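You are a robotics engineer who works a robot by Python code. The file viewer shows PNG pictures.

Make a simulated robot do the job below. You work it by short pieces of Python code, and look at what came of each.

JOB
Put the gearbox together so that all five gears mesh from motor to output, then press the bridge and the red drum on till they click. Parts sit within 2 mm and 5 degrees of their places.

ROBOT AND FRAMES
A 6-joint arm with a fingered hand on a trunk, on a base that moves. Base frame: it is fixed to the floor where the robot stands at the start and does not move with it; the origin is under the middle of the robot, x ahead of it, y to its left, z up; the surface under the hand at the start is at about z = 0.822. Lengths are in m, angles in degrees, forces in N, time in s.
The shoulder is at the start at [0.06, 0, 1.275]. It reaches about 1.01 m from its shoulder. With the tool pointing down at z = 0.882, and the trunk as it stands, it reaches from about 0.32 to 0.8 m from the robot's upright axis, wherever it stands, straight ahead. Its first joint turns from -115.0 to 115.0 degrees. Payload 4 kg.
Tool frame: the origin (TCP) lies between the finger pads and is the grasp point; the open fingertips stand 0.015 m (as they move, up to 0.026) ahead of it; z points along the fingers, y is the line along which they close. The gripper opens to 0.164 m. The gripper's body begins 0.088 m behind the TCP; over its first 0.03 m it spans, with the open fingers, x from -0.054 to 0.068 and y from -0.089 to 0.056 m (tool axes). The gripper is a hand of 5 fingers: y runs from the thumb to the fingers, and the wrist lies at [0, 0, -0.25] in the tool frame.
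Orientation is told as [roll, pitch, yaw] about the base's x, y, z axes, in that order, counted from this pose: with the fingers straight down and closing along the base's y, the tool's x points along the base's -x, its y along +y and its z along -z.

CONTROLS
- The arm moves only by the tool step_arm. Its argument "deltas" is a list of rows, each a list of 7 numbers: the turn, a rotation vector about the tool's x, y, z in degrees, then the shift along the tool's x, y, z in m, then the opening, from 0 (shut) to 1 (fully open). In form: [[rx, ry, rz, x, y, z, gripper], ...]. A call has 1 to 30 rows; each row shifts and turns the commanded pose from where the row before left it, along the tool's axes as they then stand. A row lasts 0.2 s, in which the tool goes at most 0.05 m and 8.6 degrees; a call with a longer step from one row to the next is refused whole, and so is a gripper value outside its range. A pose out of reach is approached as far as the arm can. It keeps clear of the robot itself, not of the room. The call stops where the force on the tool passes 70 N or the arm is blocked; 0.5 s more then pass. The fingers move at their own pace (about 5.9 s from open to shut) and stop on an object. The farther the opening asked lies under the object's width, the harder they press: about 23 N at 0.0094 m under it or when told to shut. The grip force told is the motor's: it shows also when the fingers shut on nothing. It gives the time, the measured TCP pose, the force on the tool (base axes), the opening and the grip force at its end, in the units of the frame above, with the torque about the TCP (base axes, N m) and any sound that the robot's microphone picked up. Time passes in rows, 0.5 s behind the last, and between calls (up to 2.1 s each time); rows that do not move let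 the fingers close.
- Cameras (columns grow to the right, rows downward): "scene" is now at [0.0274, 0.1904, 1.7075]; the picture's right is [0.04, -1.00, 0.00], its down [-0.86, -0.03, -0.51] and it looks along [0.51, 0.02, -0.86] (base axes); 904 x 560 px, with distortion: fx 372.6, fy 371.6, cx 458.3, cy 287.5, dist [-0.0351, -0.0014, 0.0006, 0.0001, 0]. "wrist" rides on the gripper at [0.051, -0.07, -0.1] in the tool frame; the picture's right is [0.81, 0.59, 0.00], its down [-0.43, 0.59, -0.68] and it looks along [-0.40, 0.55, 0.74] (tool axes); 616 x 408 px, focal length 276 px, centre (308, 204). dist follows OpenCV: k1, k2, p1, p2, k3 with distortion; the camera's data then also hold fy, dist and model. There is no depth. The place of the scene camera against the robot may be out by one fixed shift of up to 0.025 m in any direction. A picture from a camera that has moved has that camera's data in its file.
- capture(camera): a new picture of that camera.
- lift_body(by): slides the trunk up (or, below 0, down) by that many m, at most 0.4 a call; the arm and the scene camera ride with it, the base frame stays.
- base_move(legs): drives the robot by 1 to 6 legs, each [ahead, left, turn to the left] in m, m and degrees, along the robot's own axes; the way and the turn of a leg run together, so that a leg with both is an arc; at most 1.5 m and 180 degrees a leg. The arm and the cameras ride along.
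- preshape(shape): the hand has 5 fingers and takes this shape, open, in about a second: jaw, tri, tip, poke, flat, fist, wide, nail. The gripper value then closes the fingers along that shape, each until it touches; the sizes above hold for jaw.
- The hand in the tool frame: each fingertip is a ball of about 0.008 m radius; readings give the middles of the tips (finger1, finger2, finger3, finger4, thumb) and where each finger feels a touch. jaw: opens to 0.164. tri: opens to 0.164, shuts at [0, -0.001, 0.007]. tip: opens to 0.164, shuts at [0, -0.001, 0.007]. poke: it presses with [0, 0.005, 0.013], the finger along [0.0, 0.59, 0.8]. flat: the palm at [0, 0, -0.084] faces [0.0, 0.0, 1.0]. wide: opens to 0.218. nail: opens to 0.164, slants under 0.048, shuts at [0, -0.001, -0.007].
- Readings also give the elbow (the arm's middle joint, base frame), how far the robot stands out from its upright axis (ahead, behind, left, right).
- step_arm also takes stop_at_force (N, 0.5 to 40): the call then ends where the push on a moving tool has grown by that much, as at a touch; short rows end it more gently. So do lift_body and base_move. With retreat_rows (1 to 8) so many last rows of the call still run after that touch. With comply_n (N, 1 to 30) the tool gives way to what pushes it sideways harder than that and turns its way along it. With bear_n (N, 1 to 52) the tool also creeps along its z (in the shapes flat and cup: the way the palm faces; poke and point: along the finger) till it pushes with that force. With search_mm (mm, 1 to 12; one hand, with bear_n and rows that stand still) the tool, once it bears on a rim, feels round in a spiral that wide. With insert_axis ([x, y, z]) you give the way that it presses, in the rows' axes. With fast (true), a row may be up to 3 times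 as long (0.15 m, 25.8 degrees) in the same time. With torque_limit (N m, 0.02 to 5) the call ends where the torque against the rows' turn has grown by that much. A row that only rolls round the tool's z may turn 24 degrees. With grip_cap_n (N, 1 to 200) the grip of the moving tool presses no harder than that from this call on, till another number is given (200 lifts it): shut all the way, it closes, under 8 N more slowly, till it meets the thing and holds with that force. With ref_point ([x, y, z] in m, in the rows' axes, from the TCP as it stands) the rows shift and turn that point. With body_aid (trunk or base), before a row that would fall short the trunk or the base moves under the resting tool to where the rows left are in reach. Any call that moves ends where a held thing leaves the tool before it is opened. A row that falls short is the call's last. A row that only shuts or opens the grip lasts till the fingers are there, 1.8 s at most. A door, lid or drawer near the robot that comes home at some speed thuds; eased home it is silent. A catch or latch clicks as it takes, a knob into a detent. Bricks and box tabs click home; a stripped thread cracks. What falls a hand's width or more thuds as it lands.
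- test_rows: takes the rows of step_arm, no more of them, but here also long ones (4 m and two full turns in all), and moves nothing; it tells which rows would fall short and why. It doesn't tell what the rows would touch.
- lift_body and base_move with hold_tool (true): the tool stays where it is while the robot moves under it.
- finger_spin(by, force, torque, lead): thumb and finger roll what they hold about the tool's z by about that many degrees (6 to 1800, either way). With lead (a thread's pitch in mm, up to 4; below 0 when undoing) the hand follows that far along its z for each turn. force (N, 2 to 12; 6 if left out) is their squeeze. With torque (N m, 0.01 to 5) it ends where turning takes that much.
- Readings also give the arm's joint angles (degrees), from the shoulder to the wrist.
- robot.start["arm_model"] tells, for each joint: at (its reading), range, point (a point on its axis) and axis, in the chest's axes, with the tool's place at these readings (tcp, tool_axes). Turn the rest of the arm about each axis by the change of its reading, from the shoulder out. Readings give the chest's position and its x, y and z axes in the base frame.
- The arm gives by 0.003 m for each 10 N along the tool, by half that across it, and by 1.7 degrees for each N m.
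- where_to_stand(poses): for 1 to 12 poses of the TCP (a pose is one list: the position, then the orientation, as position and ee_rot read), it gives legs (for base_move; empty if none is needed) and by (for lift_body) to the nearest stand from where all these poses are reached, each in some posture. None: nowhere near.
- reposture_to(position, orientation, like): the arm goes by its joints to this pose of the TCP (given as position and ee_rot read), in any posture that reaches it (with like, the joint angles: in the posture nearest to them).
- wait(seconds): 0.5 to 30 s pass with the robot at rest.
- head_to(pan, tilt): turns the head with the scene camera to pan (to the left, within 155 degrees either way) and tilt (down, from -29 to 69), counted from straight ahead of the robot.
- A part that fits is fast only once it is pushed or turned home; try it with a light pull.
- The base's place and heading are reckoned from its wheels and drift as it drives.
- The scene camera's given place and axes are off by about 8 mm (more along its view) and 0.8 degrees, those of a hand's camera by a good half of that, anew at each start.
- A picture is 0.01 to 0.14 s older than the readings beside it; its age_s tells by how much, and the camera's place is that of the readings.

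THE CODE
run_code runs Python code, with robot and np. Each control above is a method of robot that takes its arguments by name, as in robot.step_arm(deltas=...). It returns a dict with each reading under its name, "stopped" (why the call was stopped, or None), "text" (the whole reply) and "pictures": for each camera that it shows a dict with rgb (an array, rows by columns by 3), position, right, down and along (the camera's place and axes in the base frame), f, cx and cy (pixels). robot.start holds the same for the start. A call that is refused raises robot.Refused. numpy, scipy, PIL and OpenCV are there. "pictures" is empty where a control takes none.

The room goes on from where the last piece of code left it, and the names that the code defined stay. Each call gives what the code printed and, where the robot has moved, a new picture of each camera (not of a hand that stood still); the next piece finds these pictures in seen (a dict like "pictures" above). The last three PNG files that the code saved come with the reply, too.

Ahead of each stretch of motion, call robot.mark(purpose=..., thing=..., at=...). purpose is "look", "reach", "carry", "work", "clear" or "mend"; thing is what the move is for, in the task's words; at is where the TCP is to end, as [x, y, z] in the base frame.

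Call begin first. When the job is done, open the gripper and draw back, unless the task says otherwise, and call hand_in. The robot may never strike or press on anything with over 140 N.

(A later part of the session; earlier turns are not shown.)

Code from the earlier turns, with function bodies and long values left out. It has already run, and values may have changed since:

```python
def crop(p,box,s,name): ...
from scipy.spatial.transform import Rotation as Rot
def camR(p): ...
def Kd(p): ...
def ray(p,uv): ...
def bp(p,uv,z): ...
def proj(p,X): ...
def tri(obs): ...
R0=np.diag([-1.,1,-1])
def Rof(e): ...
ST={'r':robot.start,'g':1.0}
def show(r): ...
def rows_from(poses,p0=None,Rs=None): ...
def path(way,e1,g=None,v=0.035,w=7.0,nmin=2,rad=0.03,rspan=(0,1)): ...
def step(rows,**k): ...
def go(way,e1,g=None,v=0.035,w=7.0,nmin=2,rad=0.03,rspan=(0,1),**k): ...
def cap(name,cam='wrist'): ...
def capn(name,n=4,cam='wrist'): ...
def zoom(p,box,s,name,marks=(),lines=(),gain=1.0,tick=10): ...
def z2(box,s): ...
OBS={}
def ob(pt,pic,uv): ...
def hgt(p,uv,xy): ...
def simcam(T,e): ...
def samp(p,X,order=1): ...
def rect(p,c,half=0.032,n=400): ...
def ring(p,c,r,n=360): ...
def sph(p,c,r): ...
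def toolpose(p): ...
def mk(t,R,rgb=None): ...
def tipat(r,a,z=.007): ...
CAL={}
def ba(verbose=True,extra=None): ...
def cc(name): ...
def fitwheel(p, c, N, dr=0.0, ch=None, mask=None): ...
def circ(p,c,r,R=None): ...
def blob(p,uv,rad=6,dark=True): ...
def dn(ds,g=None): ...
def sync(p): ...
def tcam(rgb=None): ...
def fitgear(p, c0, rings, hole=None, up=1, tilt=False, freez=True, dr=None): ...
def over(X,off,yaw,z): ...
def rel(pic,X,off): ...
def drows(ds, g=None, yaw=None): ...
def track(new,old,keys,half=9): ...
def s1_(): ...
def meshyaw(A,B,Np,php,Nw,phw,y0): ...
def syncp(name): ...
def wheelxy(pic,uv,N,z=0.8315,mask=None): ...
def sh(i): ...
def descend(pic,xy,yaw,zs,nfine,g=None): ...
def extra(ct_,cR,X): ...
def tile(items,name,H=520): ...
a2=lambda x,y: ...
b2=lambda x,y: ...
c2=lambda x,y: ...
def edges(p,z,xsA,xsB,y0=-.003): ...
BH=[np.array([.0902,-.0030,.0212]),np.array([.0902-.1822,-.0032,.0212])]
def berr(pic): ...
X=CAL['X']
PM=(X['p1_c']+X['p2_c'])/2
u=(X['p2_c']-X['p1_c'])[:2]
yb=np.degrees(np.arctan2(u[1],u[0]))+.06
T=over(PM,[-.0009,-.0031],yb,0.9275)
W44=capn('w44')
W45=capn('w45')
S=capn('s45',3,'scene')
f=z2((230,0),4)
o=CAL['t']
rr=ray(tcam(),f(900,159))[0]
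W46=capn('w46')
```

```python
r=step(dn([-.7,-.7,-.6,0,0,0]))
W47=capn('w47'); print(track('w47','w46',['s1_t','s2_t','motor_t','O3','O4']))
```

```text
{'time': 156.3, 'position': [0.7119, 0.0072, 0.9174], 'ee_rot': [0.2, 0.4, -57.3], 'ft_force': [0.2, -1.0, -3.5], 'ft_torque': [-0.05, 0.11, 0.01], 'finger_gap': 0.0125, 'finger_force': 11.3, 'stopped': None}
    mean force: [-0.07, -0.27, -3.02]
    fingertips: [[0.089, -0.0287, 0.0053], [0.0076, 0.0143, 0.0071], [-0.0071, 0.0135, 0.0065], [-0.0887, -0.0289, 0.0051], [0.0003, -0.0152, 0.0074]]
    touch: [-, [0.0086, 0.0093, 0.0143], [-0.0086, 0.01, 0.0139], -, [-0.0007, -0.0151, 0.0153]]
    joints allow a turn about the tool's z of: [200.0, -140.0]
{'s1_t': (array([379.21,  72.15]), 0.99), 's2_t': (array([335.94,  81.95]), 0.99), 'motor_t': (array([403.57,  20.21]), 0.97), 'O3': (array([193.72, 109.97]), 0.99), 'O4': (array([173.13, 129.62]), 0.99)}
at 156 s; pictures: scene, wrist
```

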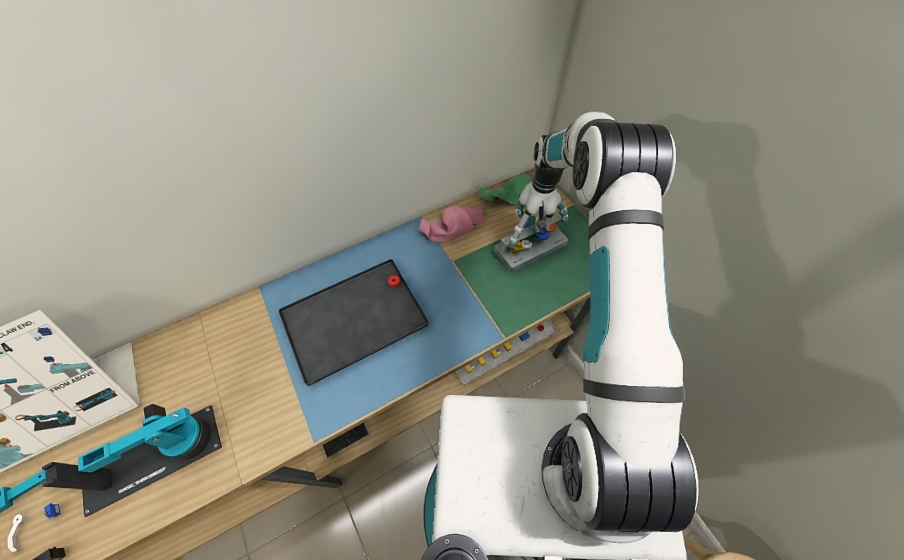

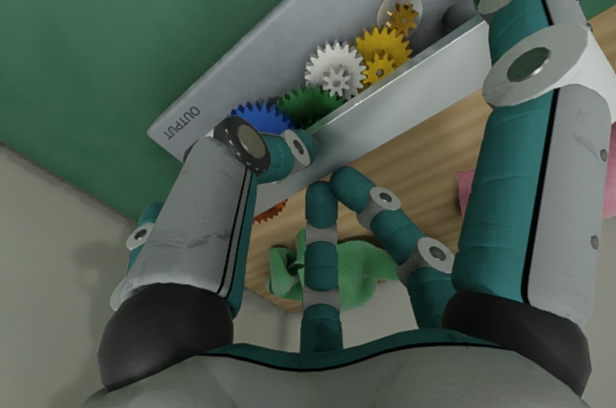

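```python
f=z2((40,125),11); RD=CAL['X']['red_t']; C=cc('w4')
P=bp(C,[f(*q) for q in [(90,400),(140,300),(300,252),(560,315),(800,490),(884,660),(830,775),(680,822),(400,755),(170,590)]],RD[2]); print(RD,np.linalg.norm(P-RD,axis=1))
P2=bp(C,[f(*q) for q in [(402,520),(460,486),(600,585),(545,624)]],RD[2]); print(np.linalg.norm(P2-RD,axis=1))
Rd=np.linalg.norm(P-RD,axis=1).mean(); gd=(2*(Rd+.0026)-.016); print(Rd,gd)
robot.mark(purpose='clear',thing='bridge',at=[0.712,0.007,0.96])
r=step(dn([1.0,0,-1],g=0.0235/0.164))
W48=capn('w48'); zoom(W48,(200,0,616,240),3,'b.png',tick=20)
robot.mark(purpose='reach',thing='red drum',at=[float(RD[0]),float(RD[1]),0.853])
sync(W48); p=ST['r']['position']
rows=path([[p[0],p[1],0.965],[RD[0],RD[1],0.935],[RD[0],RD[1],0.872]],[0,0,-20],rad=0.035,rspan=(.1,.9))
for x in rows[5:]: x[6]=float(gd/0.164)
r=step(rows)
W49=capn('w49'); C=cc('w49'); print(toolpose(W49)[0])
zoom(W49,(250,80,390,220),8,'a.png',lines=[circ(C,RD,Rd)],marks=[proj(C,RD)])
```

```text
[0.5571 0.3919 0.8387] [0.0162 0.016  0.0162 0.0164 0.0163 0.0164 0.0164 0.017  0.0173 0.017 ]
[0.004  0.0039 0.0042 0.0042]
0.016507822431708355 0.022215644863416706
{'time': 157.8, 'position': [0.7106, 0.0088, 0.9204], 'ee_rot': [0.3, 0.4, -57.3], 'ft_force': [0.0, 0.1, -0.2], 'ft_torque': [-0.02, 0.0, -0.03], 'finger_gap': 0.0246, 'finger_force': 0.1, 'stopped': None}
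    fingertips: [[0.1133, -0.0376, -0.0108], [0.0119, 0.0158, 0.0062], [-0.0108, 0.0169, 0.0064], [-0.1098, -0.036, -0.0086], [-0.0002, -0.0201, 0.007]]
    joints allow a turn about the tool's z of: [200.0, -140.0]
{'time': 161.6, 'position': [0.5598, 0.3911, 0.8709], 'ee_rot': [-0.3, -0.5, -20.3], 'ft_force': [0.5, 0.2, 0.0], 'ft_torque': [0.02, -0.02, -0.01], 'finger_gap': 0.0221, 'finger_force': 0.1, 'stopped': None}
    fingertips: [[0.1133, -0.0376, -0.0108], [0.0122, 0.0147, 0.0061], [-0.0105, 0.015, 0.0056], [-0.1121, -0.0371, -0.01], [0.0, -0.0189, 0.0067]]
    joints allow a turn about the tool's z of: [200.0, -140.0]
[0.5591 0.3915 0.8705]
at 162 s; pictures: scene, wrist, b.png, a.png
```

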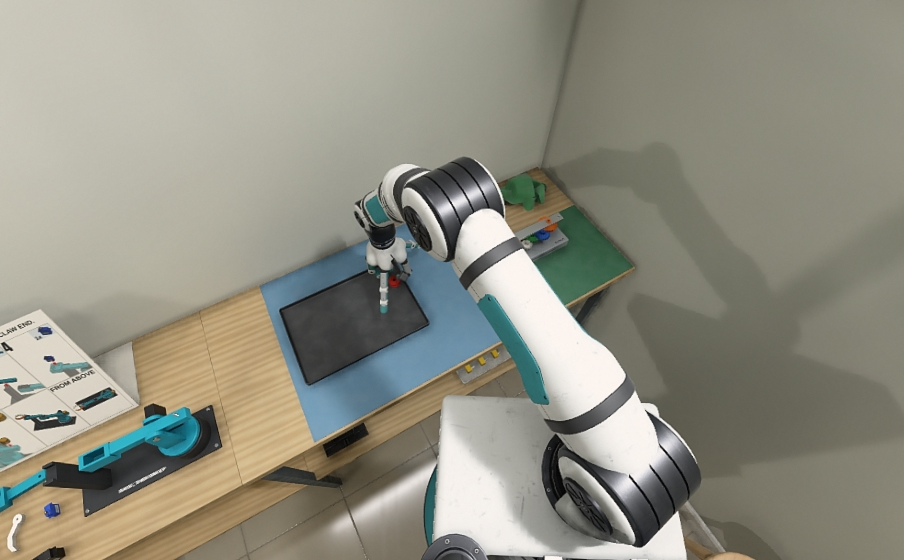

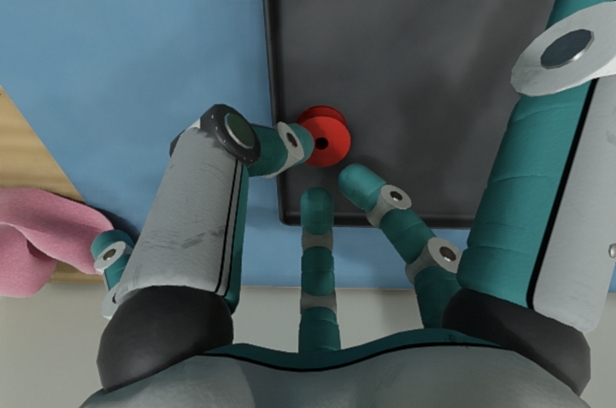

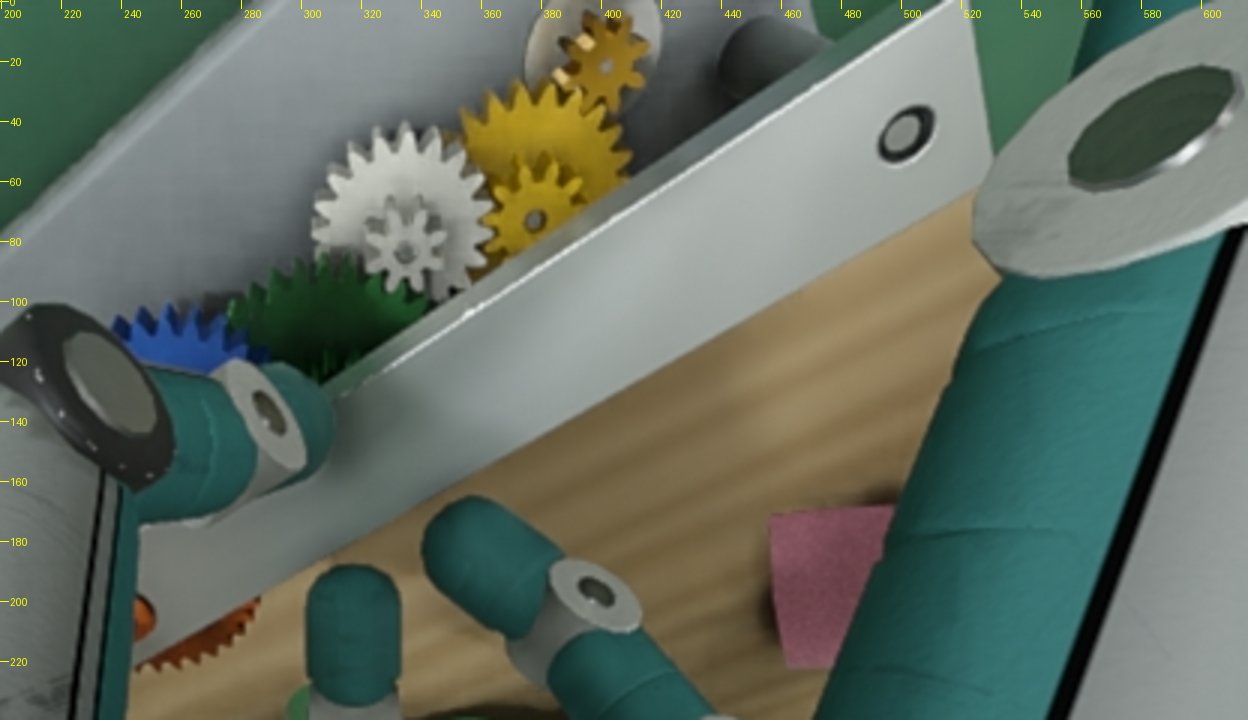

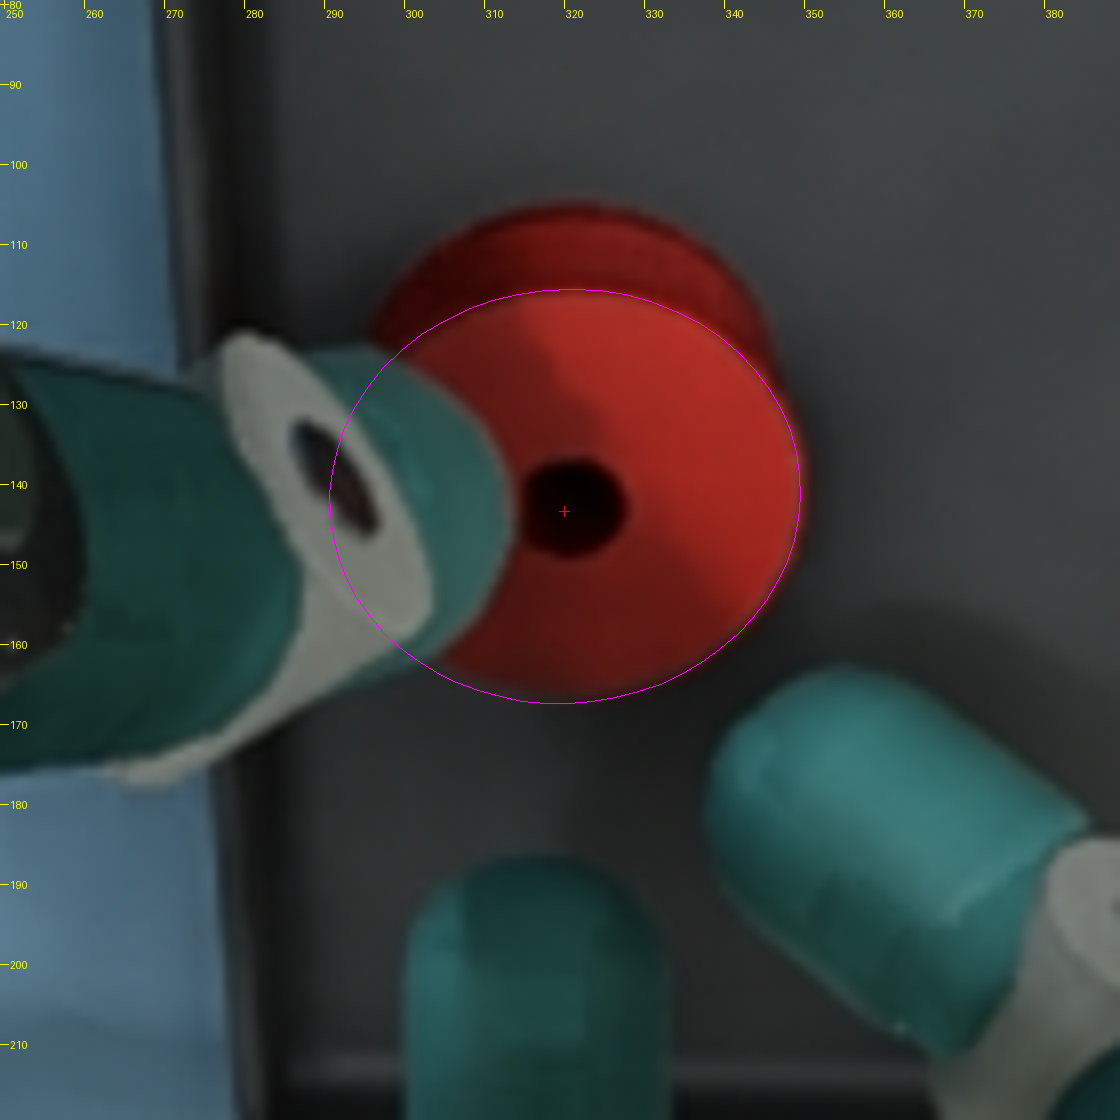

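```python
f=z2((250,80),8); ob('red_t','w49',f(572,508)); ba(False,extra); RD=CAL['X']['red_t']; print(RD,CAL['tp']['w49'][0])
C=cc('w49'); e=bp(C,f(578,291),RD[2]); print(np.linalg.norm(e-RD),'height',RD[2]-hgt(C,f(578,200),e))
r=step(descend('w49',RD,-20,[.868,.864,.861,.859,.8575],11),stop_at_force=2.5)
r=step(dn([-0.3,0,0,0],g=0),grip_cap_n=9)
W50=capn('w50',2); print(blob(W50,(318,162),10))
robot.mark(purpose='carry',thing='red drum',at=[0.7385,-0.039,0.932])
if r['finger_gap']>0.012: r=step(dn([-1,-2,-3,-4],g=0))
W51=capn('w51'); print(blob(W51,(318,162),10))
zoom(W51,(250,90,390,230),8,'a.png',gain=1.3)
```

```text
[0.5568 0.3919 0.8389] [0.5593 0.3914 0.8705]
0.016108047308420737 height 0.013993020987956184
{'time': 165.0, 'position': [0.5575, 0.3928, 0.8535], 'ee_rot': [0.4, 0.1, -19.7], 'ft_force': [-0.5, 0.0, 1.3], 'ft_torque': [0.0, 0.03, 0.0], 'finger_gap': 0.0214, 'finger_force': 0.2, 'stopped': "stopped in row 14: the force on the tool changed by as much as was asked; the commanded pose now lies on the row's line, as far along as the tool got"}
    fingertips: [[0.1133, -0.0376, -0.0108], [0.0111, 0.0149, 0.0072], [-0.0105, 0.015, 0.0056], [-0.1121, -0.0371, -0.01], [0.0003, -0.0197, 0.0077]]
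    touch: [-, -, -, -, [0.0004, -0.0152, 0.0127]]
    joints allow a turn about the tool's z of: [200.0, -140.0]
    stopped in row 14: the force on the tool changed by as much as was asked; the commanded pose now lies on the row's line, as far along as the tool got
{'time': 166.8, 'position': [0.5576, 0.3913, 0.8552], 'ee_rot': [0.5, 0.0, -19.7], 'ft_force': [0.3, -0.8, 4.4], 'ft_torque': [0.02, -0.08, 0.03], 'finger_gap': 0.015, 'finger_force': 9.3, 'stopped': None}
    mean force: [-0.34, -0.73, 4.7]
    fingertips: [[0.0961, -0.0324, 0.0016], [0.0061, 0.0077, 0.0022], [-0.0095, 0.0144, 0.007], [-0.0993, -0.0331, -0.0003], [-0.0005, -0.0142, 0.0073]]
    touch: [-, -, [-0.0086, 0.0121, 0.0149], -, [0.0017, -0.0152, 0.0153]]
    joints allow a turn about the tool's z of: [200.0, -140.0]
(np.float64(319.5670485542826), np.float64(166.15282778687035))
{'time': 168.2, 'position': [0.5577, 0.3916, 0.8625], 'ee_rot': [0.4, 0.1, -19.7], 'ft_force': [-0.3, 0.5, -0.7], 'ft_torque': [0.03, 0.01, 0.02], 'finger_gap': 0.0129, 'finger_force': 0.0, 'stopped': 'stopped in row 4: the held thing left the tool; the commanded pose is now the measured one'}
    fingertips: [[0.106, -0.035, -0.0047], [0.0081, 0.011, 0.0063], [-0.007, 0.0095, 0.0064], [-0.106, -0.0332, -0.0046], [0.0001, -0.0122, 0.005]]
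    joints allow a turn about the tool's z of: [200.0, -140.0]
    stopped in row 4: the held thing left the tool; the commanded pose is now the measured one
(np.float64(325.2774049217002), np.float64(155.50335570469798))
at 168 s; pictures: scene, wrist, a.png
```

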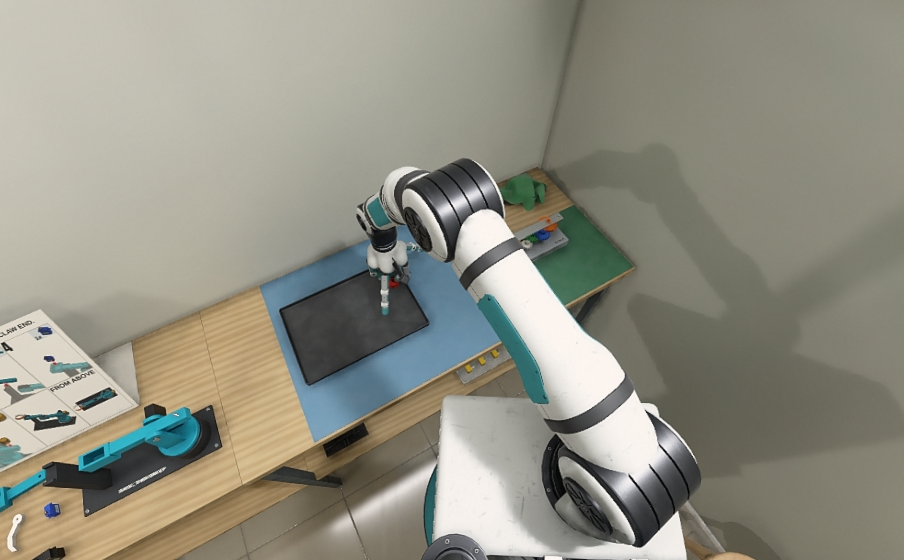

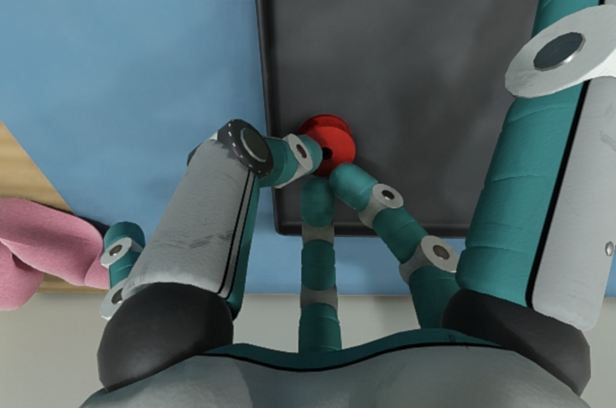

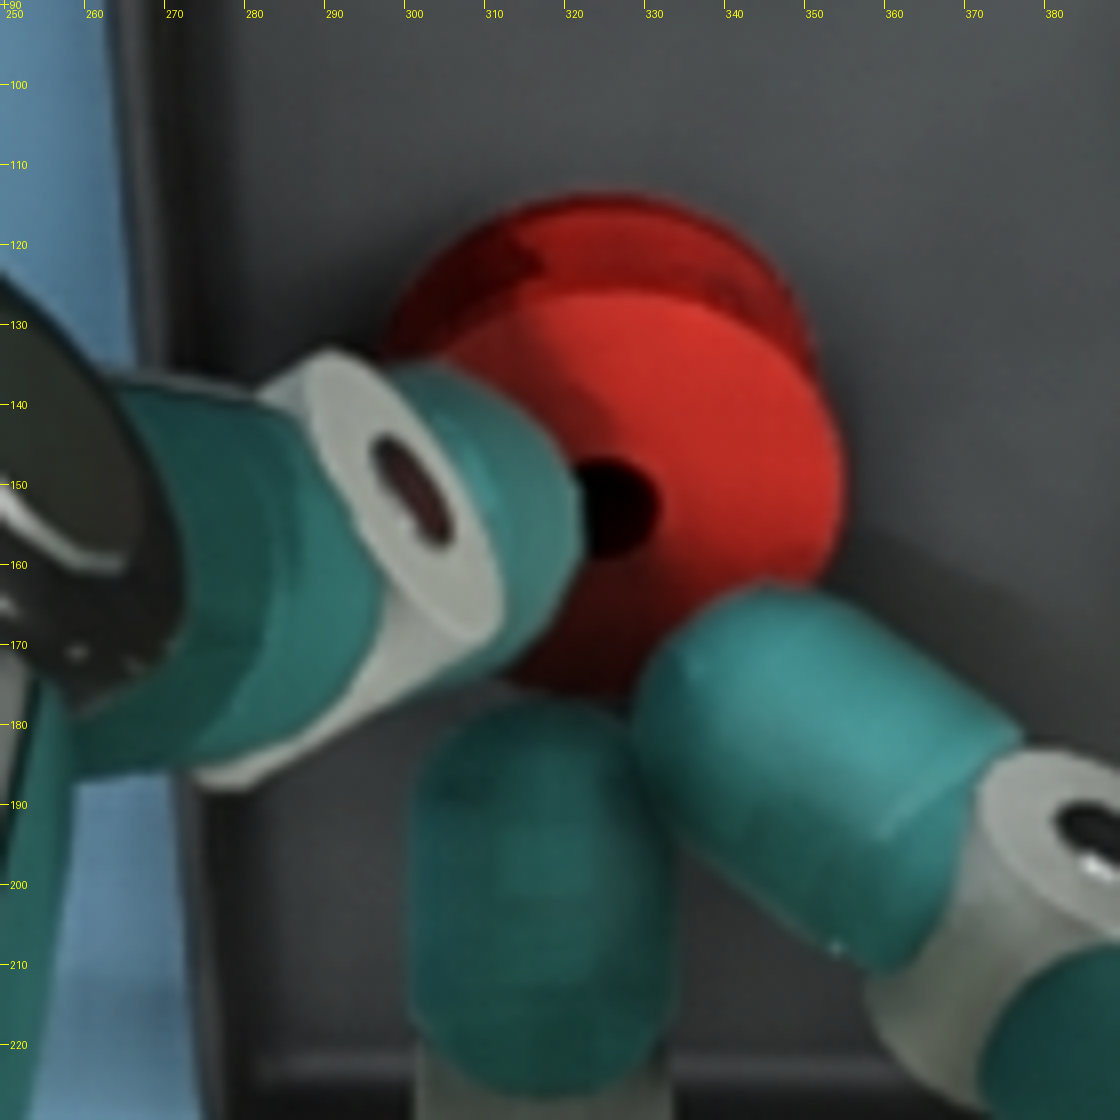

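```python
f=z2((250,90),8); C=cc('w51'); RD2=bp(C,f(605,508),RD[2]); print(RD2,RD)
robot.mark(purpose='mend',thing='red drum',at=[float(RD2[0]),float(RD2[1]),0.843])
sync(W51)
r=go([[RD2[0],RD2[1],0.859]],[0,0,-35],g=0.041/0.164,nmin=6)
W52=capn('w52'); C=cc('w52'); h=blob(W52,proj(C,RD2),11); c=bp(C,h,RD[2]); t=toolpose(W52)[0]; print(h,c,t,(c-t)*1e3)
zoom(W52,(250,90,390,230),8,'a.png',gain=1.3,marks=[h],lines=[circ(C,c,.016)])
```

```text
[0.5538 0.3944 0.8389] [0.5568 0.3919 0.8389]
{'time': 169.8, 'position': [0.5541, 0.3932, 0.858], 'ee_rot': [-0.1, 0.1, -35.1], 'ft_force': [0.5, -0.4, 0.4], 'ft_torque': [0.0, 0.0, -0.02], 'finger_gap': 0.0406, 'finger_force': 0.1, 'stopped': None}
    fingertips: [[0.1127, -0.0366, -0.0109], [0.0173, 0.0235, 0.0068], [-0.0171, 0.0232, 0.007], [-0.1125, -0.037, -0.0099], [-0.0002, -0.0288, 0.007]]
    joints allow a turn about the tool's z of: [190.0, -150.0]
(np.float64(318.27496688741724), np.float64(157.3282119205298)) [0.5528 0.3942 0.8389] [0.5535 0.3939 0.8582] [ -0.6234   0.2794 -19.3438]
at 170 s; pictures: scene, wrist, a.png
```

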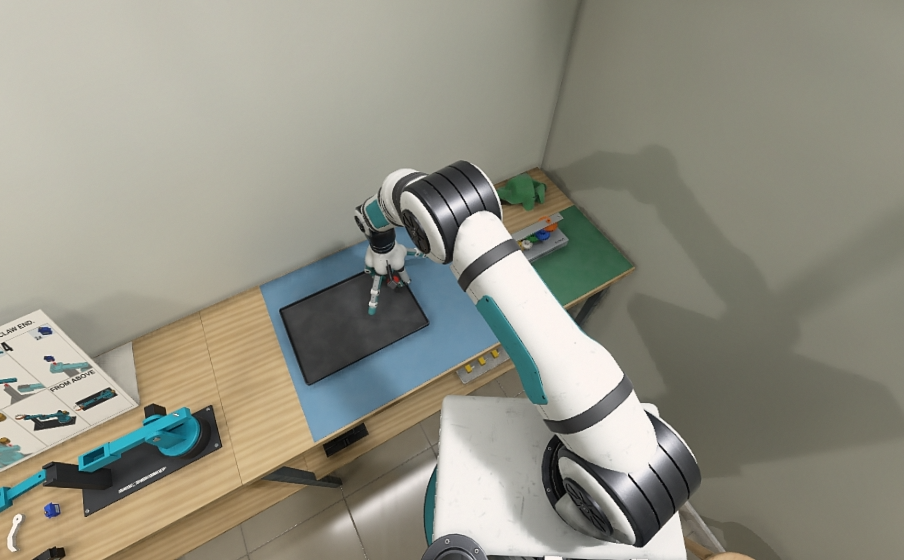

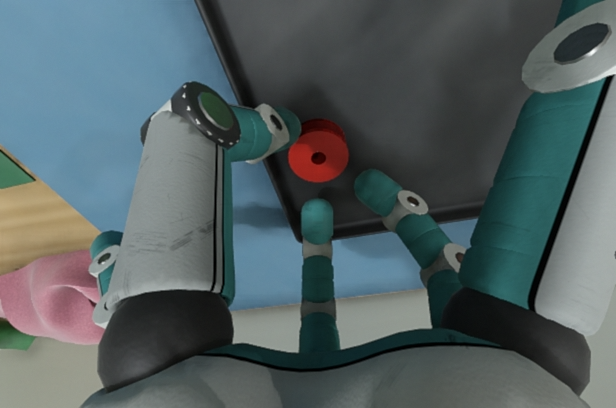

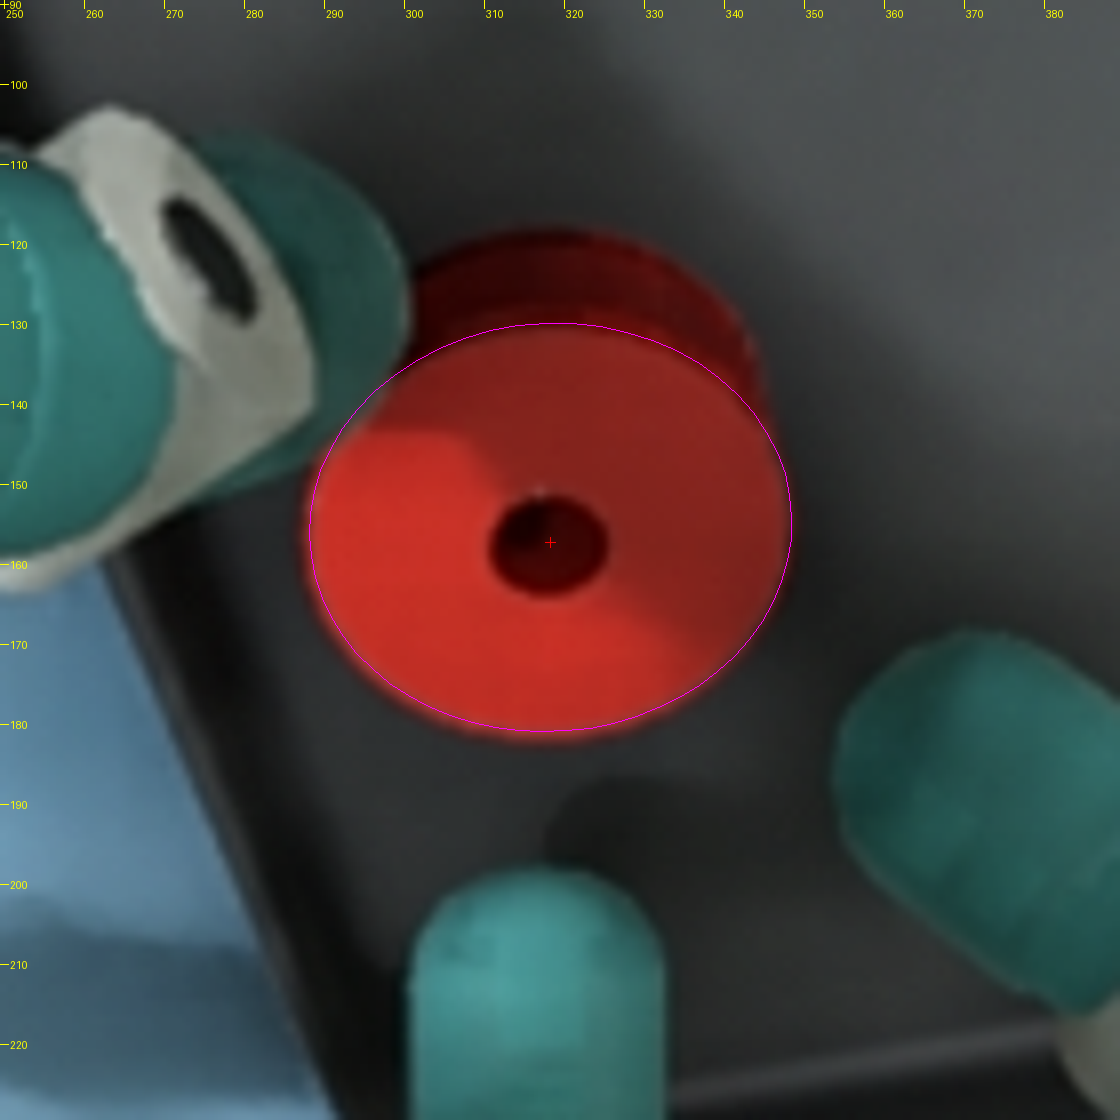

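```python
r=step(drows([(-.3,.3,-3),(0,0,-4.5),(0,0,-4),(0,0,-2),(0,0,-1.2),(0,0,-.8)]),stop_at_force=3)
r=step(dn([0,0,0,0],g=0),grip_cap_n=9)
W53=capn('w53')
zoom(W53,(250,100,390,240),8,'a.png',gain=1.3,lines=[circ(tcam(),[0,0,.004],.016)])
```

```text
{'time': 171.5, 'position': [0.5527, 0.3958, 0.8442], 'ee_rot': [-0.1, 0.1, -35.1], 'ft_force': [1.2, 0.2, 0.0], 'ft_torque': [0.0, 0.01, 0.02], 'finger_gap': 0.0406, 'finger_force': 0.0, 'stopped': None}
    fingertips: [[0.1127, -0.0366, -0.0109], [0.0173, 0.0235, 0.0068], [-0.0171, 0.0232, 0.007], [-0.1125, -0.037, -0.0099], [-0.0002, -0.0288, 0.007]]
    joints allow a turn about the tool's z of: [190.0, -150.0]
{'time': 173.6, 'position': [0.5528, 0.3958, 0.8442], 'ee_rot': [-0.1, 0.1, -35.1], 'ft_force': [0.2, 0.7, 0.5], 'ft_torque': [-0.01, -0.01, 0.0], 'finger_gap': 0.0265, 'finger_force': 6.6, 'stopped': None}
    mean force: [0.17, 0.23, 0.09]
    fingertips: [[0.0919, -0.0302, 0.0037], [0.0139, 0.0173, 0.0054], [-0.0119, 0.0163, 0.0068], [-0.0931, -0.0314, 0.0032], [-0.0004, -0.0216, 0.0061]]
    touch: [-, [0.0083, 0.0132, 0.0062], [-0.0091, 0.0113, 0.0044], -, [0.0005, -0.0156, 0.006]]
    joints allow a turn about the tool's z of: [190.0, -150.0]
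at 174 s; pictures: scene, wrist, a.png
```

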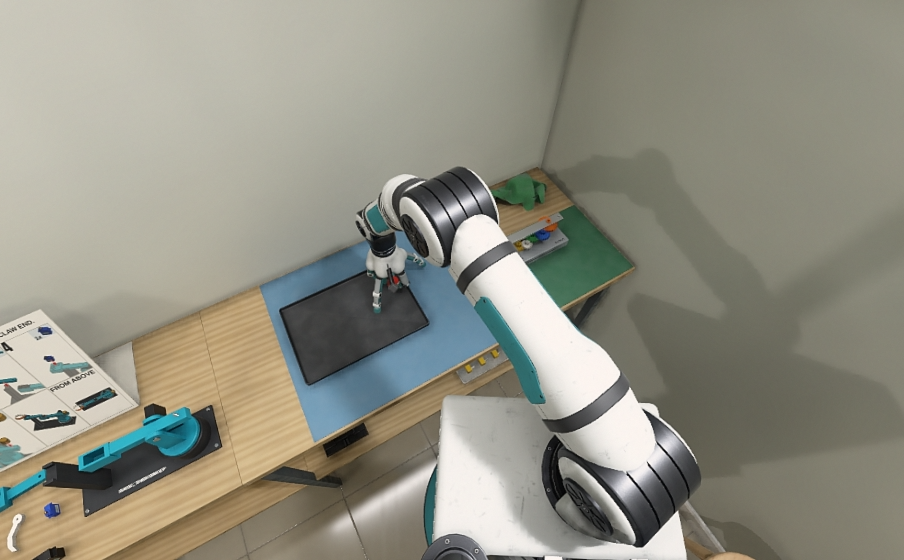

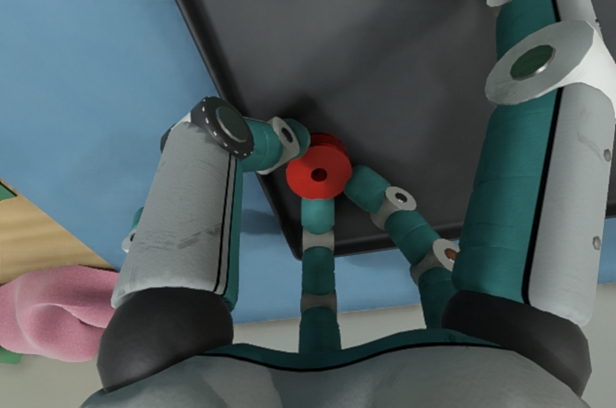

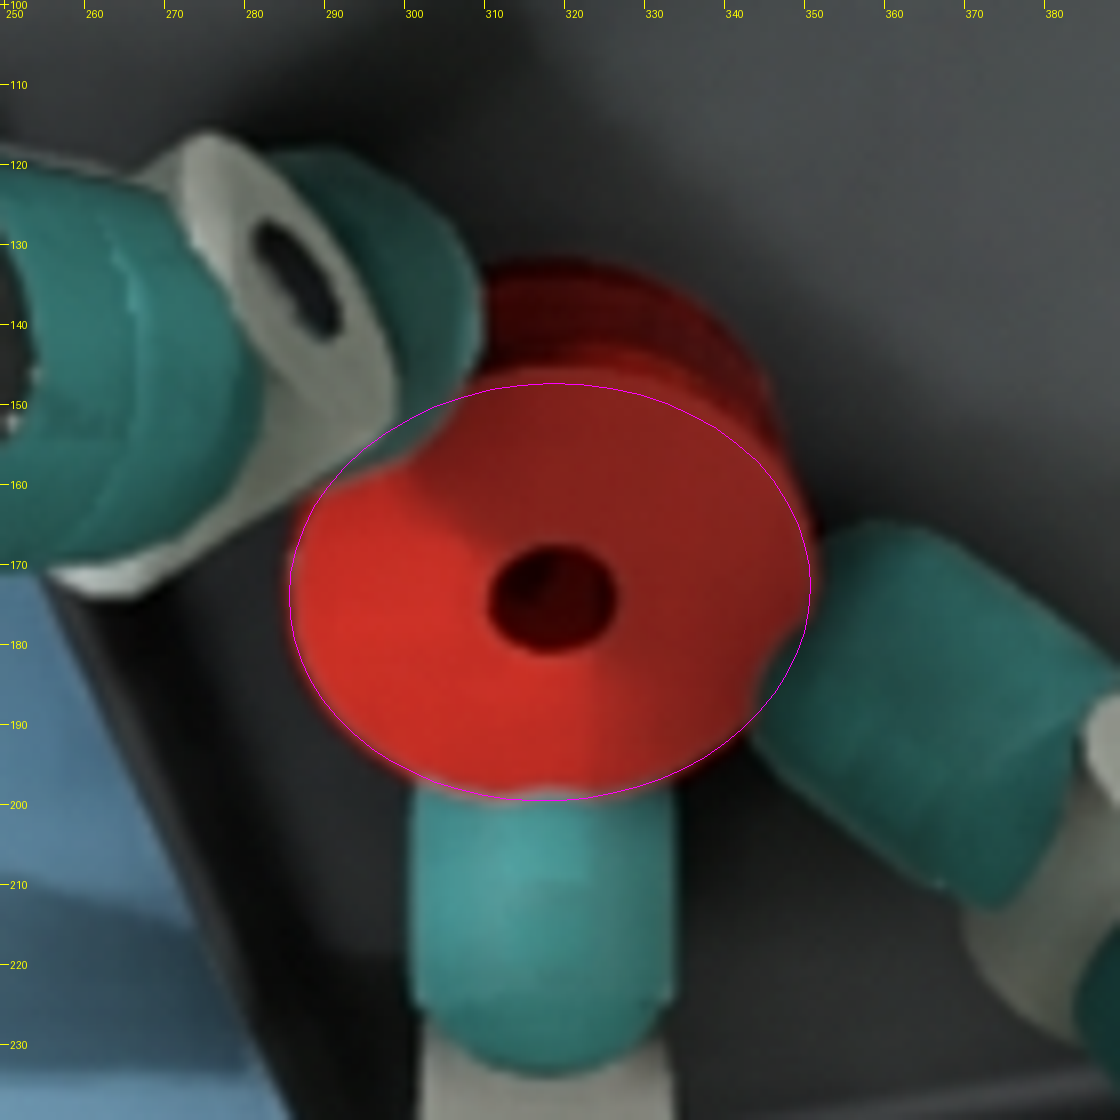

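```python
robot.mark(purpose='carry',thing='red drum',at=[0.7385,-0.039,0.922])
r=step(dn([-1,-2,-3,-4,-4],g=0))
W54=capn('w54')
zoom(W54,(250,100,390,240),8,'a.png',gain=1.5,lines=[circ(tcam(),[0,0,.004],.016),circ(tcam(),[0,0,.018],.016)])
```

```text
{'time': 175.1, 'position': [0.5524, 0.3941, 0.8574], 'ee_rot': [-0.1, 0.1, -35.1], 'ft_force': [0.2, 0.5, -0.4], 'ft_torque': [-0.01, 0.01, -0.02], 'finger_gap': 0.0265, 'finger_force': 5.6, 'stopped': None}
    fingertips: [[0.0883, -0.028, 0.0059], [0.0139, 0.0173, 0.0054], [-0.0119, 0.0163, 0.0068], [-0.0898, -0.0291, 0.005], [-0.0004, -0.0216, 0.0061]]
    touch: [-, [0.0095, 0.0124, 0.006], [-0.0086, 0.0104, 0.0047], -, [0.0015, -0.0165, 0.0063]]
    joints allow a turn about the tool's z of: [190.0, -150.0]
at 175 s; pictures: scene, wrist, a.png
```

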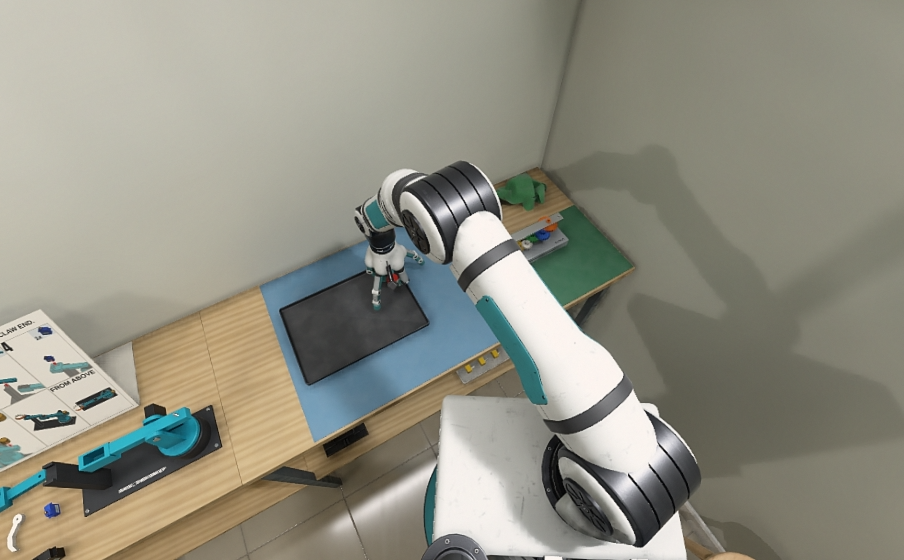

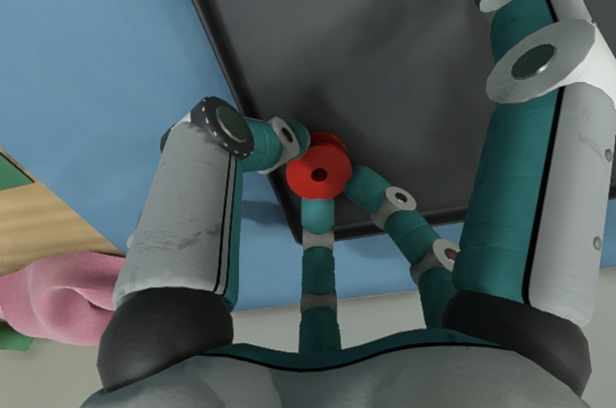

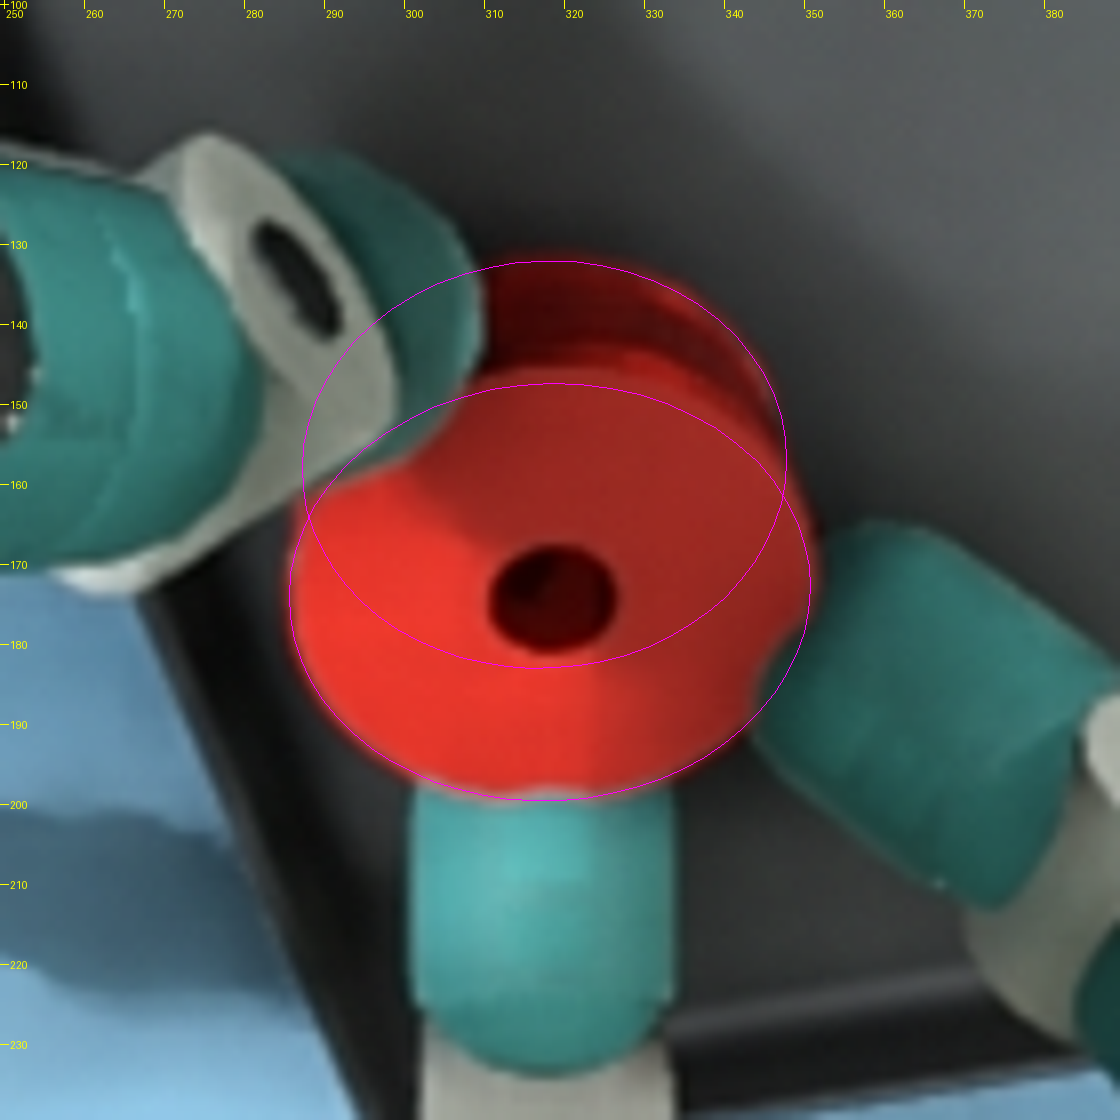

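```python
sync(W54); p=ST['r']['position']; s=sh(5)
r=go([[p[0],p[1],0.965],[s[0],s[1],0.98],[s[0],s[1],0.96]],[0,0,-57],rad=0.06,v=0.032,rspan=(.1,.9))
W55=capn('w55'); C=cc('w55'); print(toolpose(W55)[0])
zoom(W55,(230,30,430,220),6,'a.png',marks=[proj(C,CAL['X'][k]) for k in ('s3_t','s4_t','O3','O4')]+[proj(C,[s[0],s[1],.9115])],gain=1.2,lines=[circ(tcam(),[0,0,.004],.016),circ(tcam(),[0,0,.018],.016)])
```

```text
{'time': 179.7, 'position': [0.7393, -0.0396, 0.9613], 'ee_rot': [0.1, -0.2, -56.9], 'ft_force': [-0.1, 0.3, -0.3], 'ft_torque': [0.01, 0.02, 0.02], 'finger_gap': 0.0269, 'finger_force': 6.5, 'stopped': None}
    fingertips: [[0.0883, -0.028, 0.0059], [0.0113, 0.0172, 0.0057], [-0.0119, 0.0163, 0.0068], [-0.0884, -0.0289, 0.0053], [-0.0004, -0.0216, 0.0061]]
    touch: [-, [0.0078, 0.0134, 0.0068], [-0.0097, 0.0108, 0.0058], -, [0.0012, -0.0157, 0.0066]]
    joints allow a turn about the tool's z of: [200.0, -130.0]
[ 0.7385 -0.039   0.961 ]
at 180 s; pictures: scene, wrist, a.png
```

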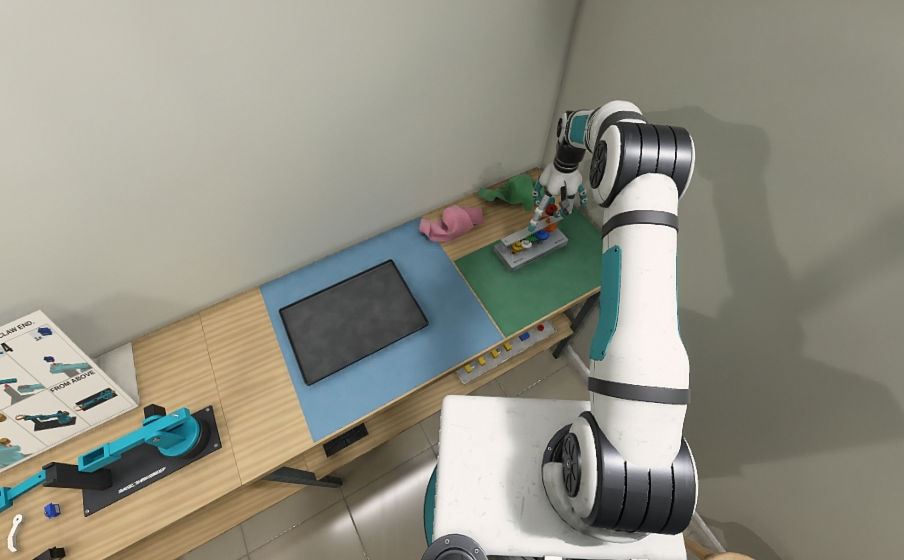

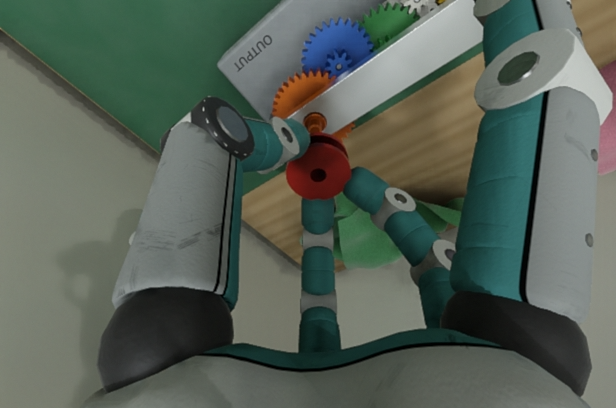

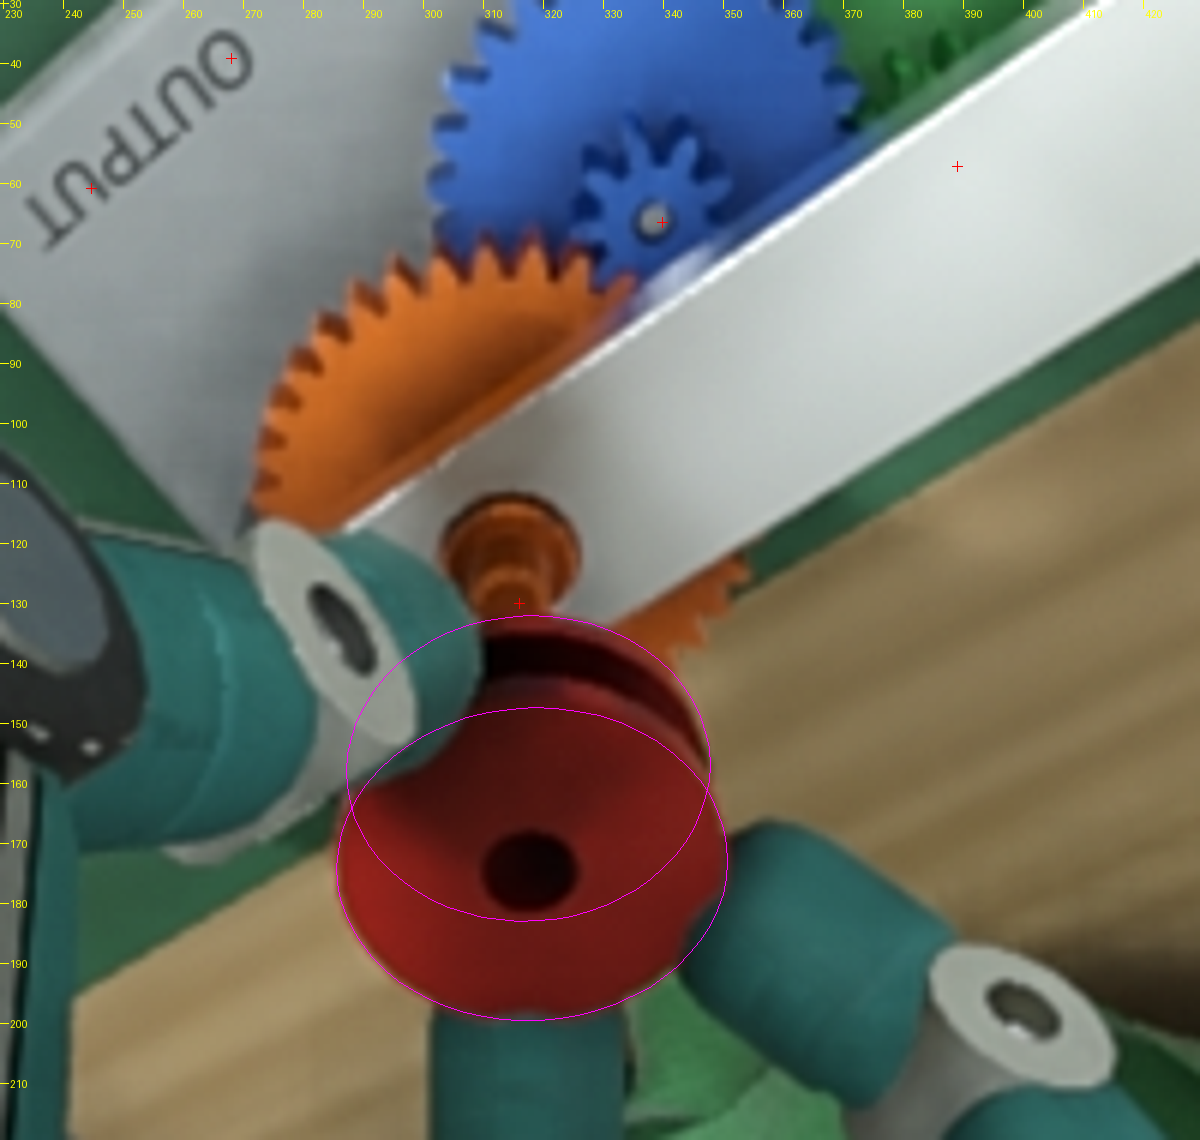

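```python
f=z2((230,30),6); ob('s4_t','w55',f(654,221)); ob('hub','w55',f(511,555)); print(track('w55','w35',['O3','O4'])); ba(False,extra)
print(bp(cc('w55'),f(511,555),.9033),sh(5),bp(tcam(),f(530,871),.0043))
hd_=bp(tcam(),f(530,871),.0043); SB=sh(5); SB[2]=.9115
syncp('w55'); T=over(SB,hd_,-57,.9115+.0183+.0035); print(T)
r=go([T],[0,0,-57],nmin=5)
W56=capn('w56'); print(track('w56','w55',['s4_t','O3','O4'])); ba(False,extra); SB=sh(5); SB[2]=.9115
print(rel('w56',SB,[hd_[0],hd_[1],.0183]),blob(W56,(318,175),11))
zoom(W56,(230,30,430,220),6,'a.png',marks=[proj(cc('w56'),CAL['X'][k]) for k in ('s4_t','O3','O4','p2_t')],gain=1.2,lines=[circ(tcam(),[0,0,.004],.016),circ(tcam(),[0,0,.018],.016)])
```

```text
{'O3': (array([267.03,  38.77]), 0.99), 'O4': (array([243.51,  60.19]), 0.99)}
[ 0.7375 -0.0392  0.9033] [ 0.7385 -0.0392  0.8995] [ 0.0001 -0.0004  0.0043]
[ 0.7388 -0.0391  0.9333]
{'time': 181.2, 'position': [0.7398, -0.0391, 0.9325], 'ee_rot': [-0.1, 0.1, -57.3], 'ft_force': [0.5, 0.3, -0.3], 'ft_torque': [0.01, -0.02, 0.02], 'finger_gap': 0.0263, 'finger_force': 6.4, 'stopped': None}
    fingertips: [[0.0883, -0.028, 0.0059], [0.0134, 0.0169, 0.0055], [-0.0119, 0.0163, 0.0068], [-0.0888, -0.0288, 0.0059], [-0.0004, -0.0216, 0.0061]]
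    touch: [-, [0.0088, 0.0124, 0.0067], [-0.0092, 0.0113, 0.0056], -, [0.0003, -0.016, 0.0061]]
    joints allow a turn about the tool's z of: [200.0, -130.0]
{'s4_t': (array([344.25,  84.12]), 0.86), 'O3': (array([262.78,  50.79]), 0.99), 'O4': (array([237.05,  74.29]), 0.99)}
[-0.      0.0002 -0.003 ] (np.float64(318.28309078309076), np.float64(174.0973665973666))
at 181 s; pictures: scene, wrist, a.png
```

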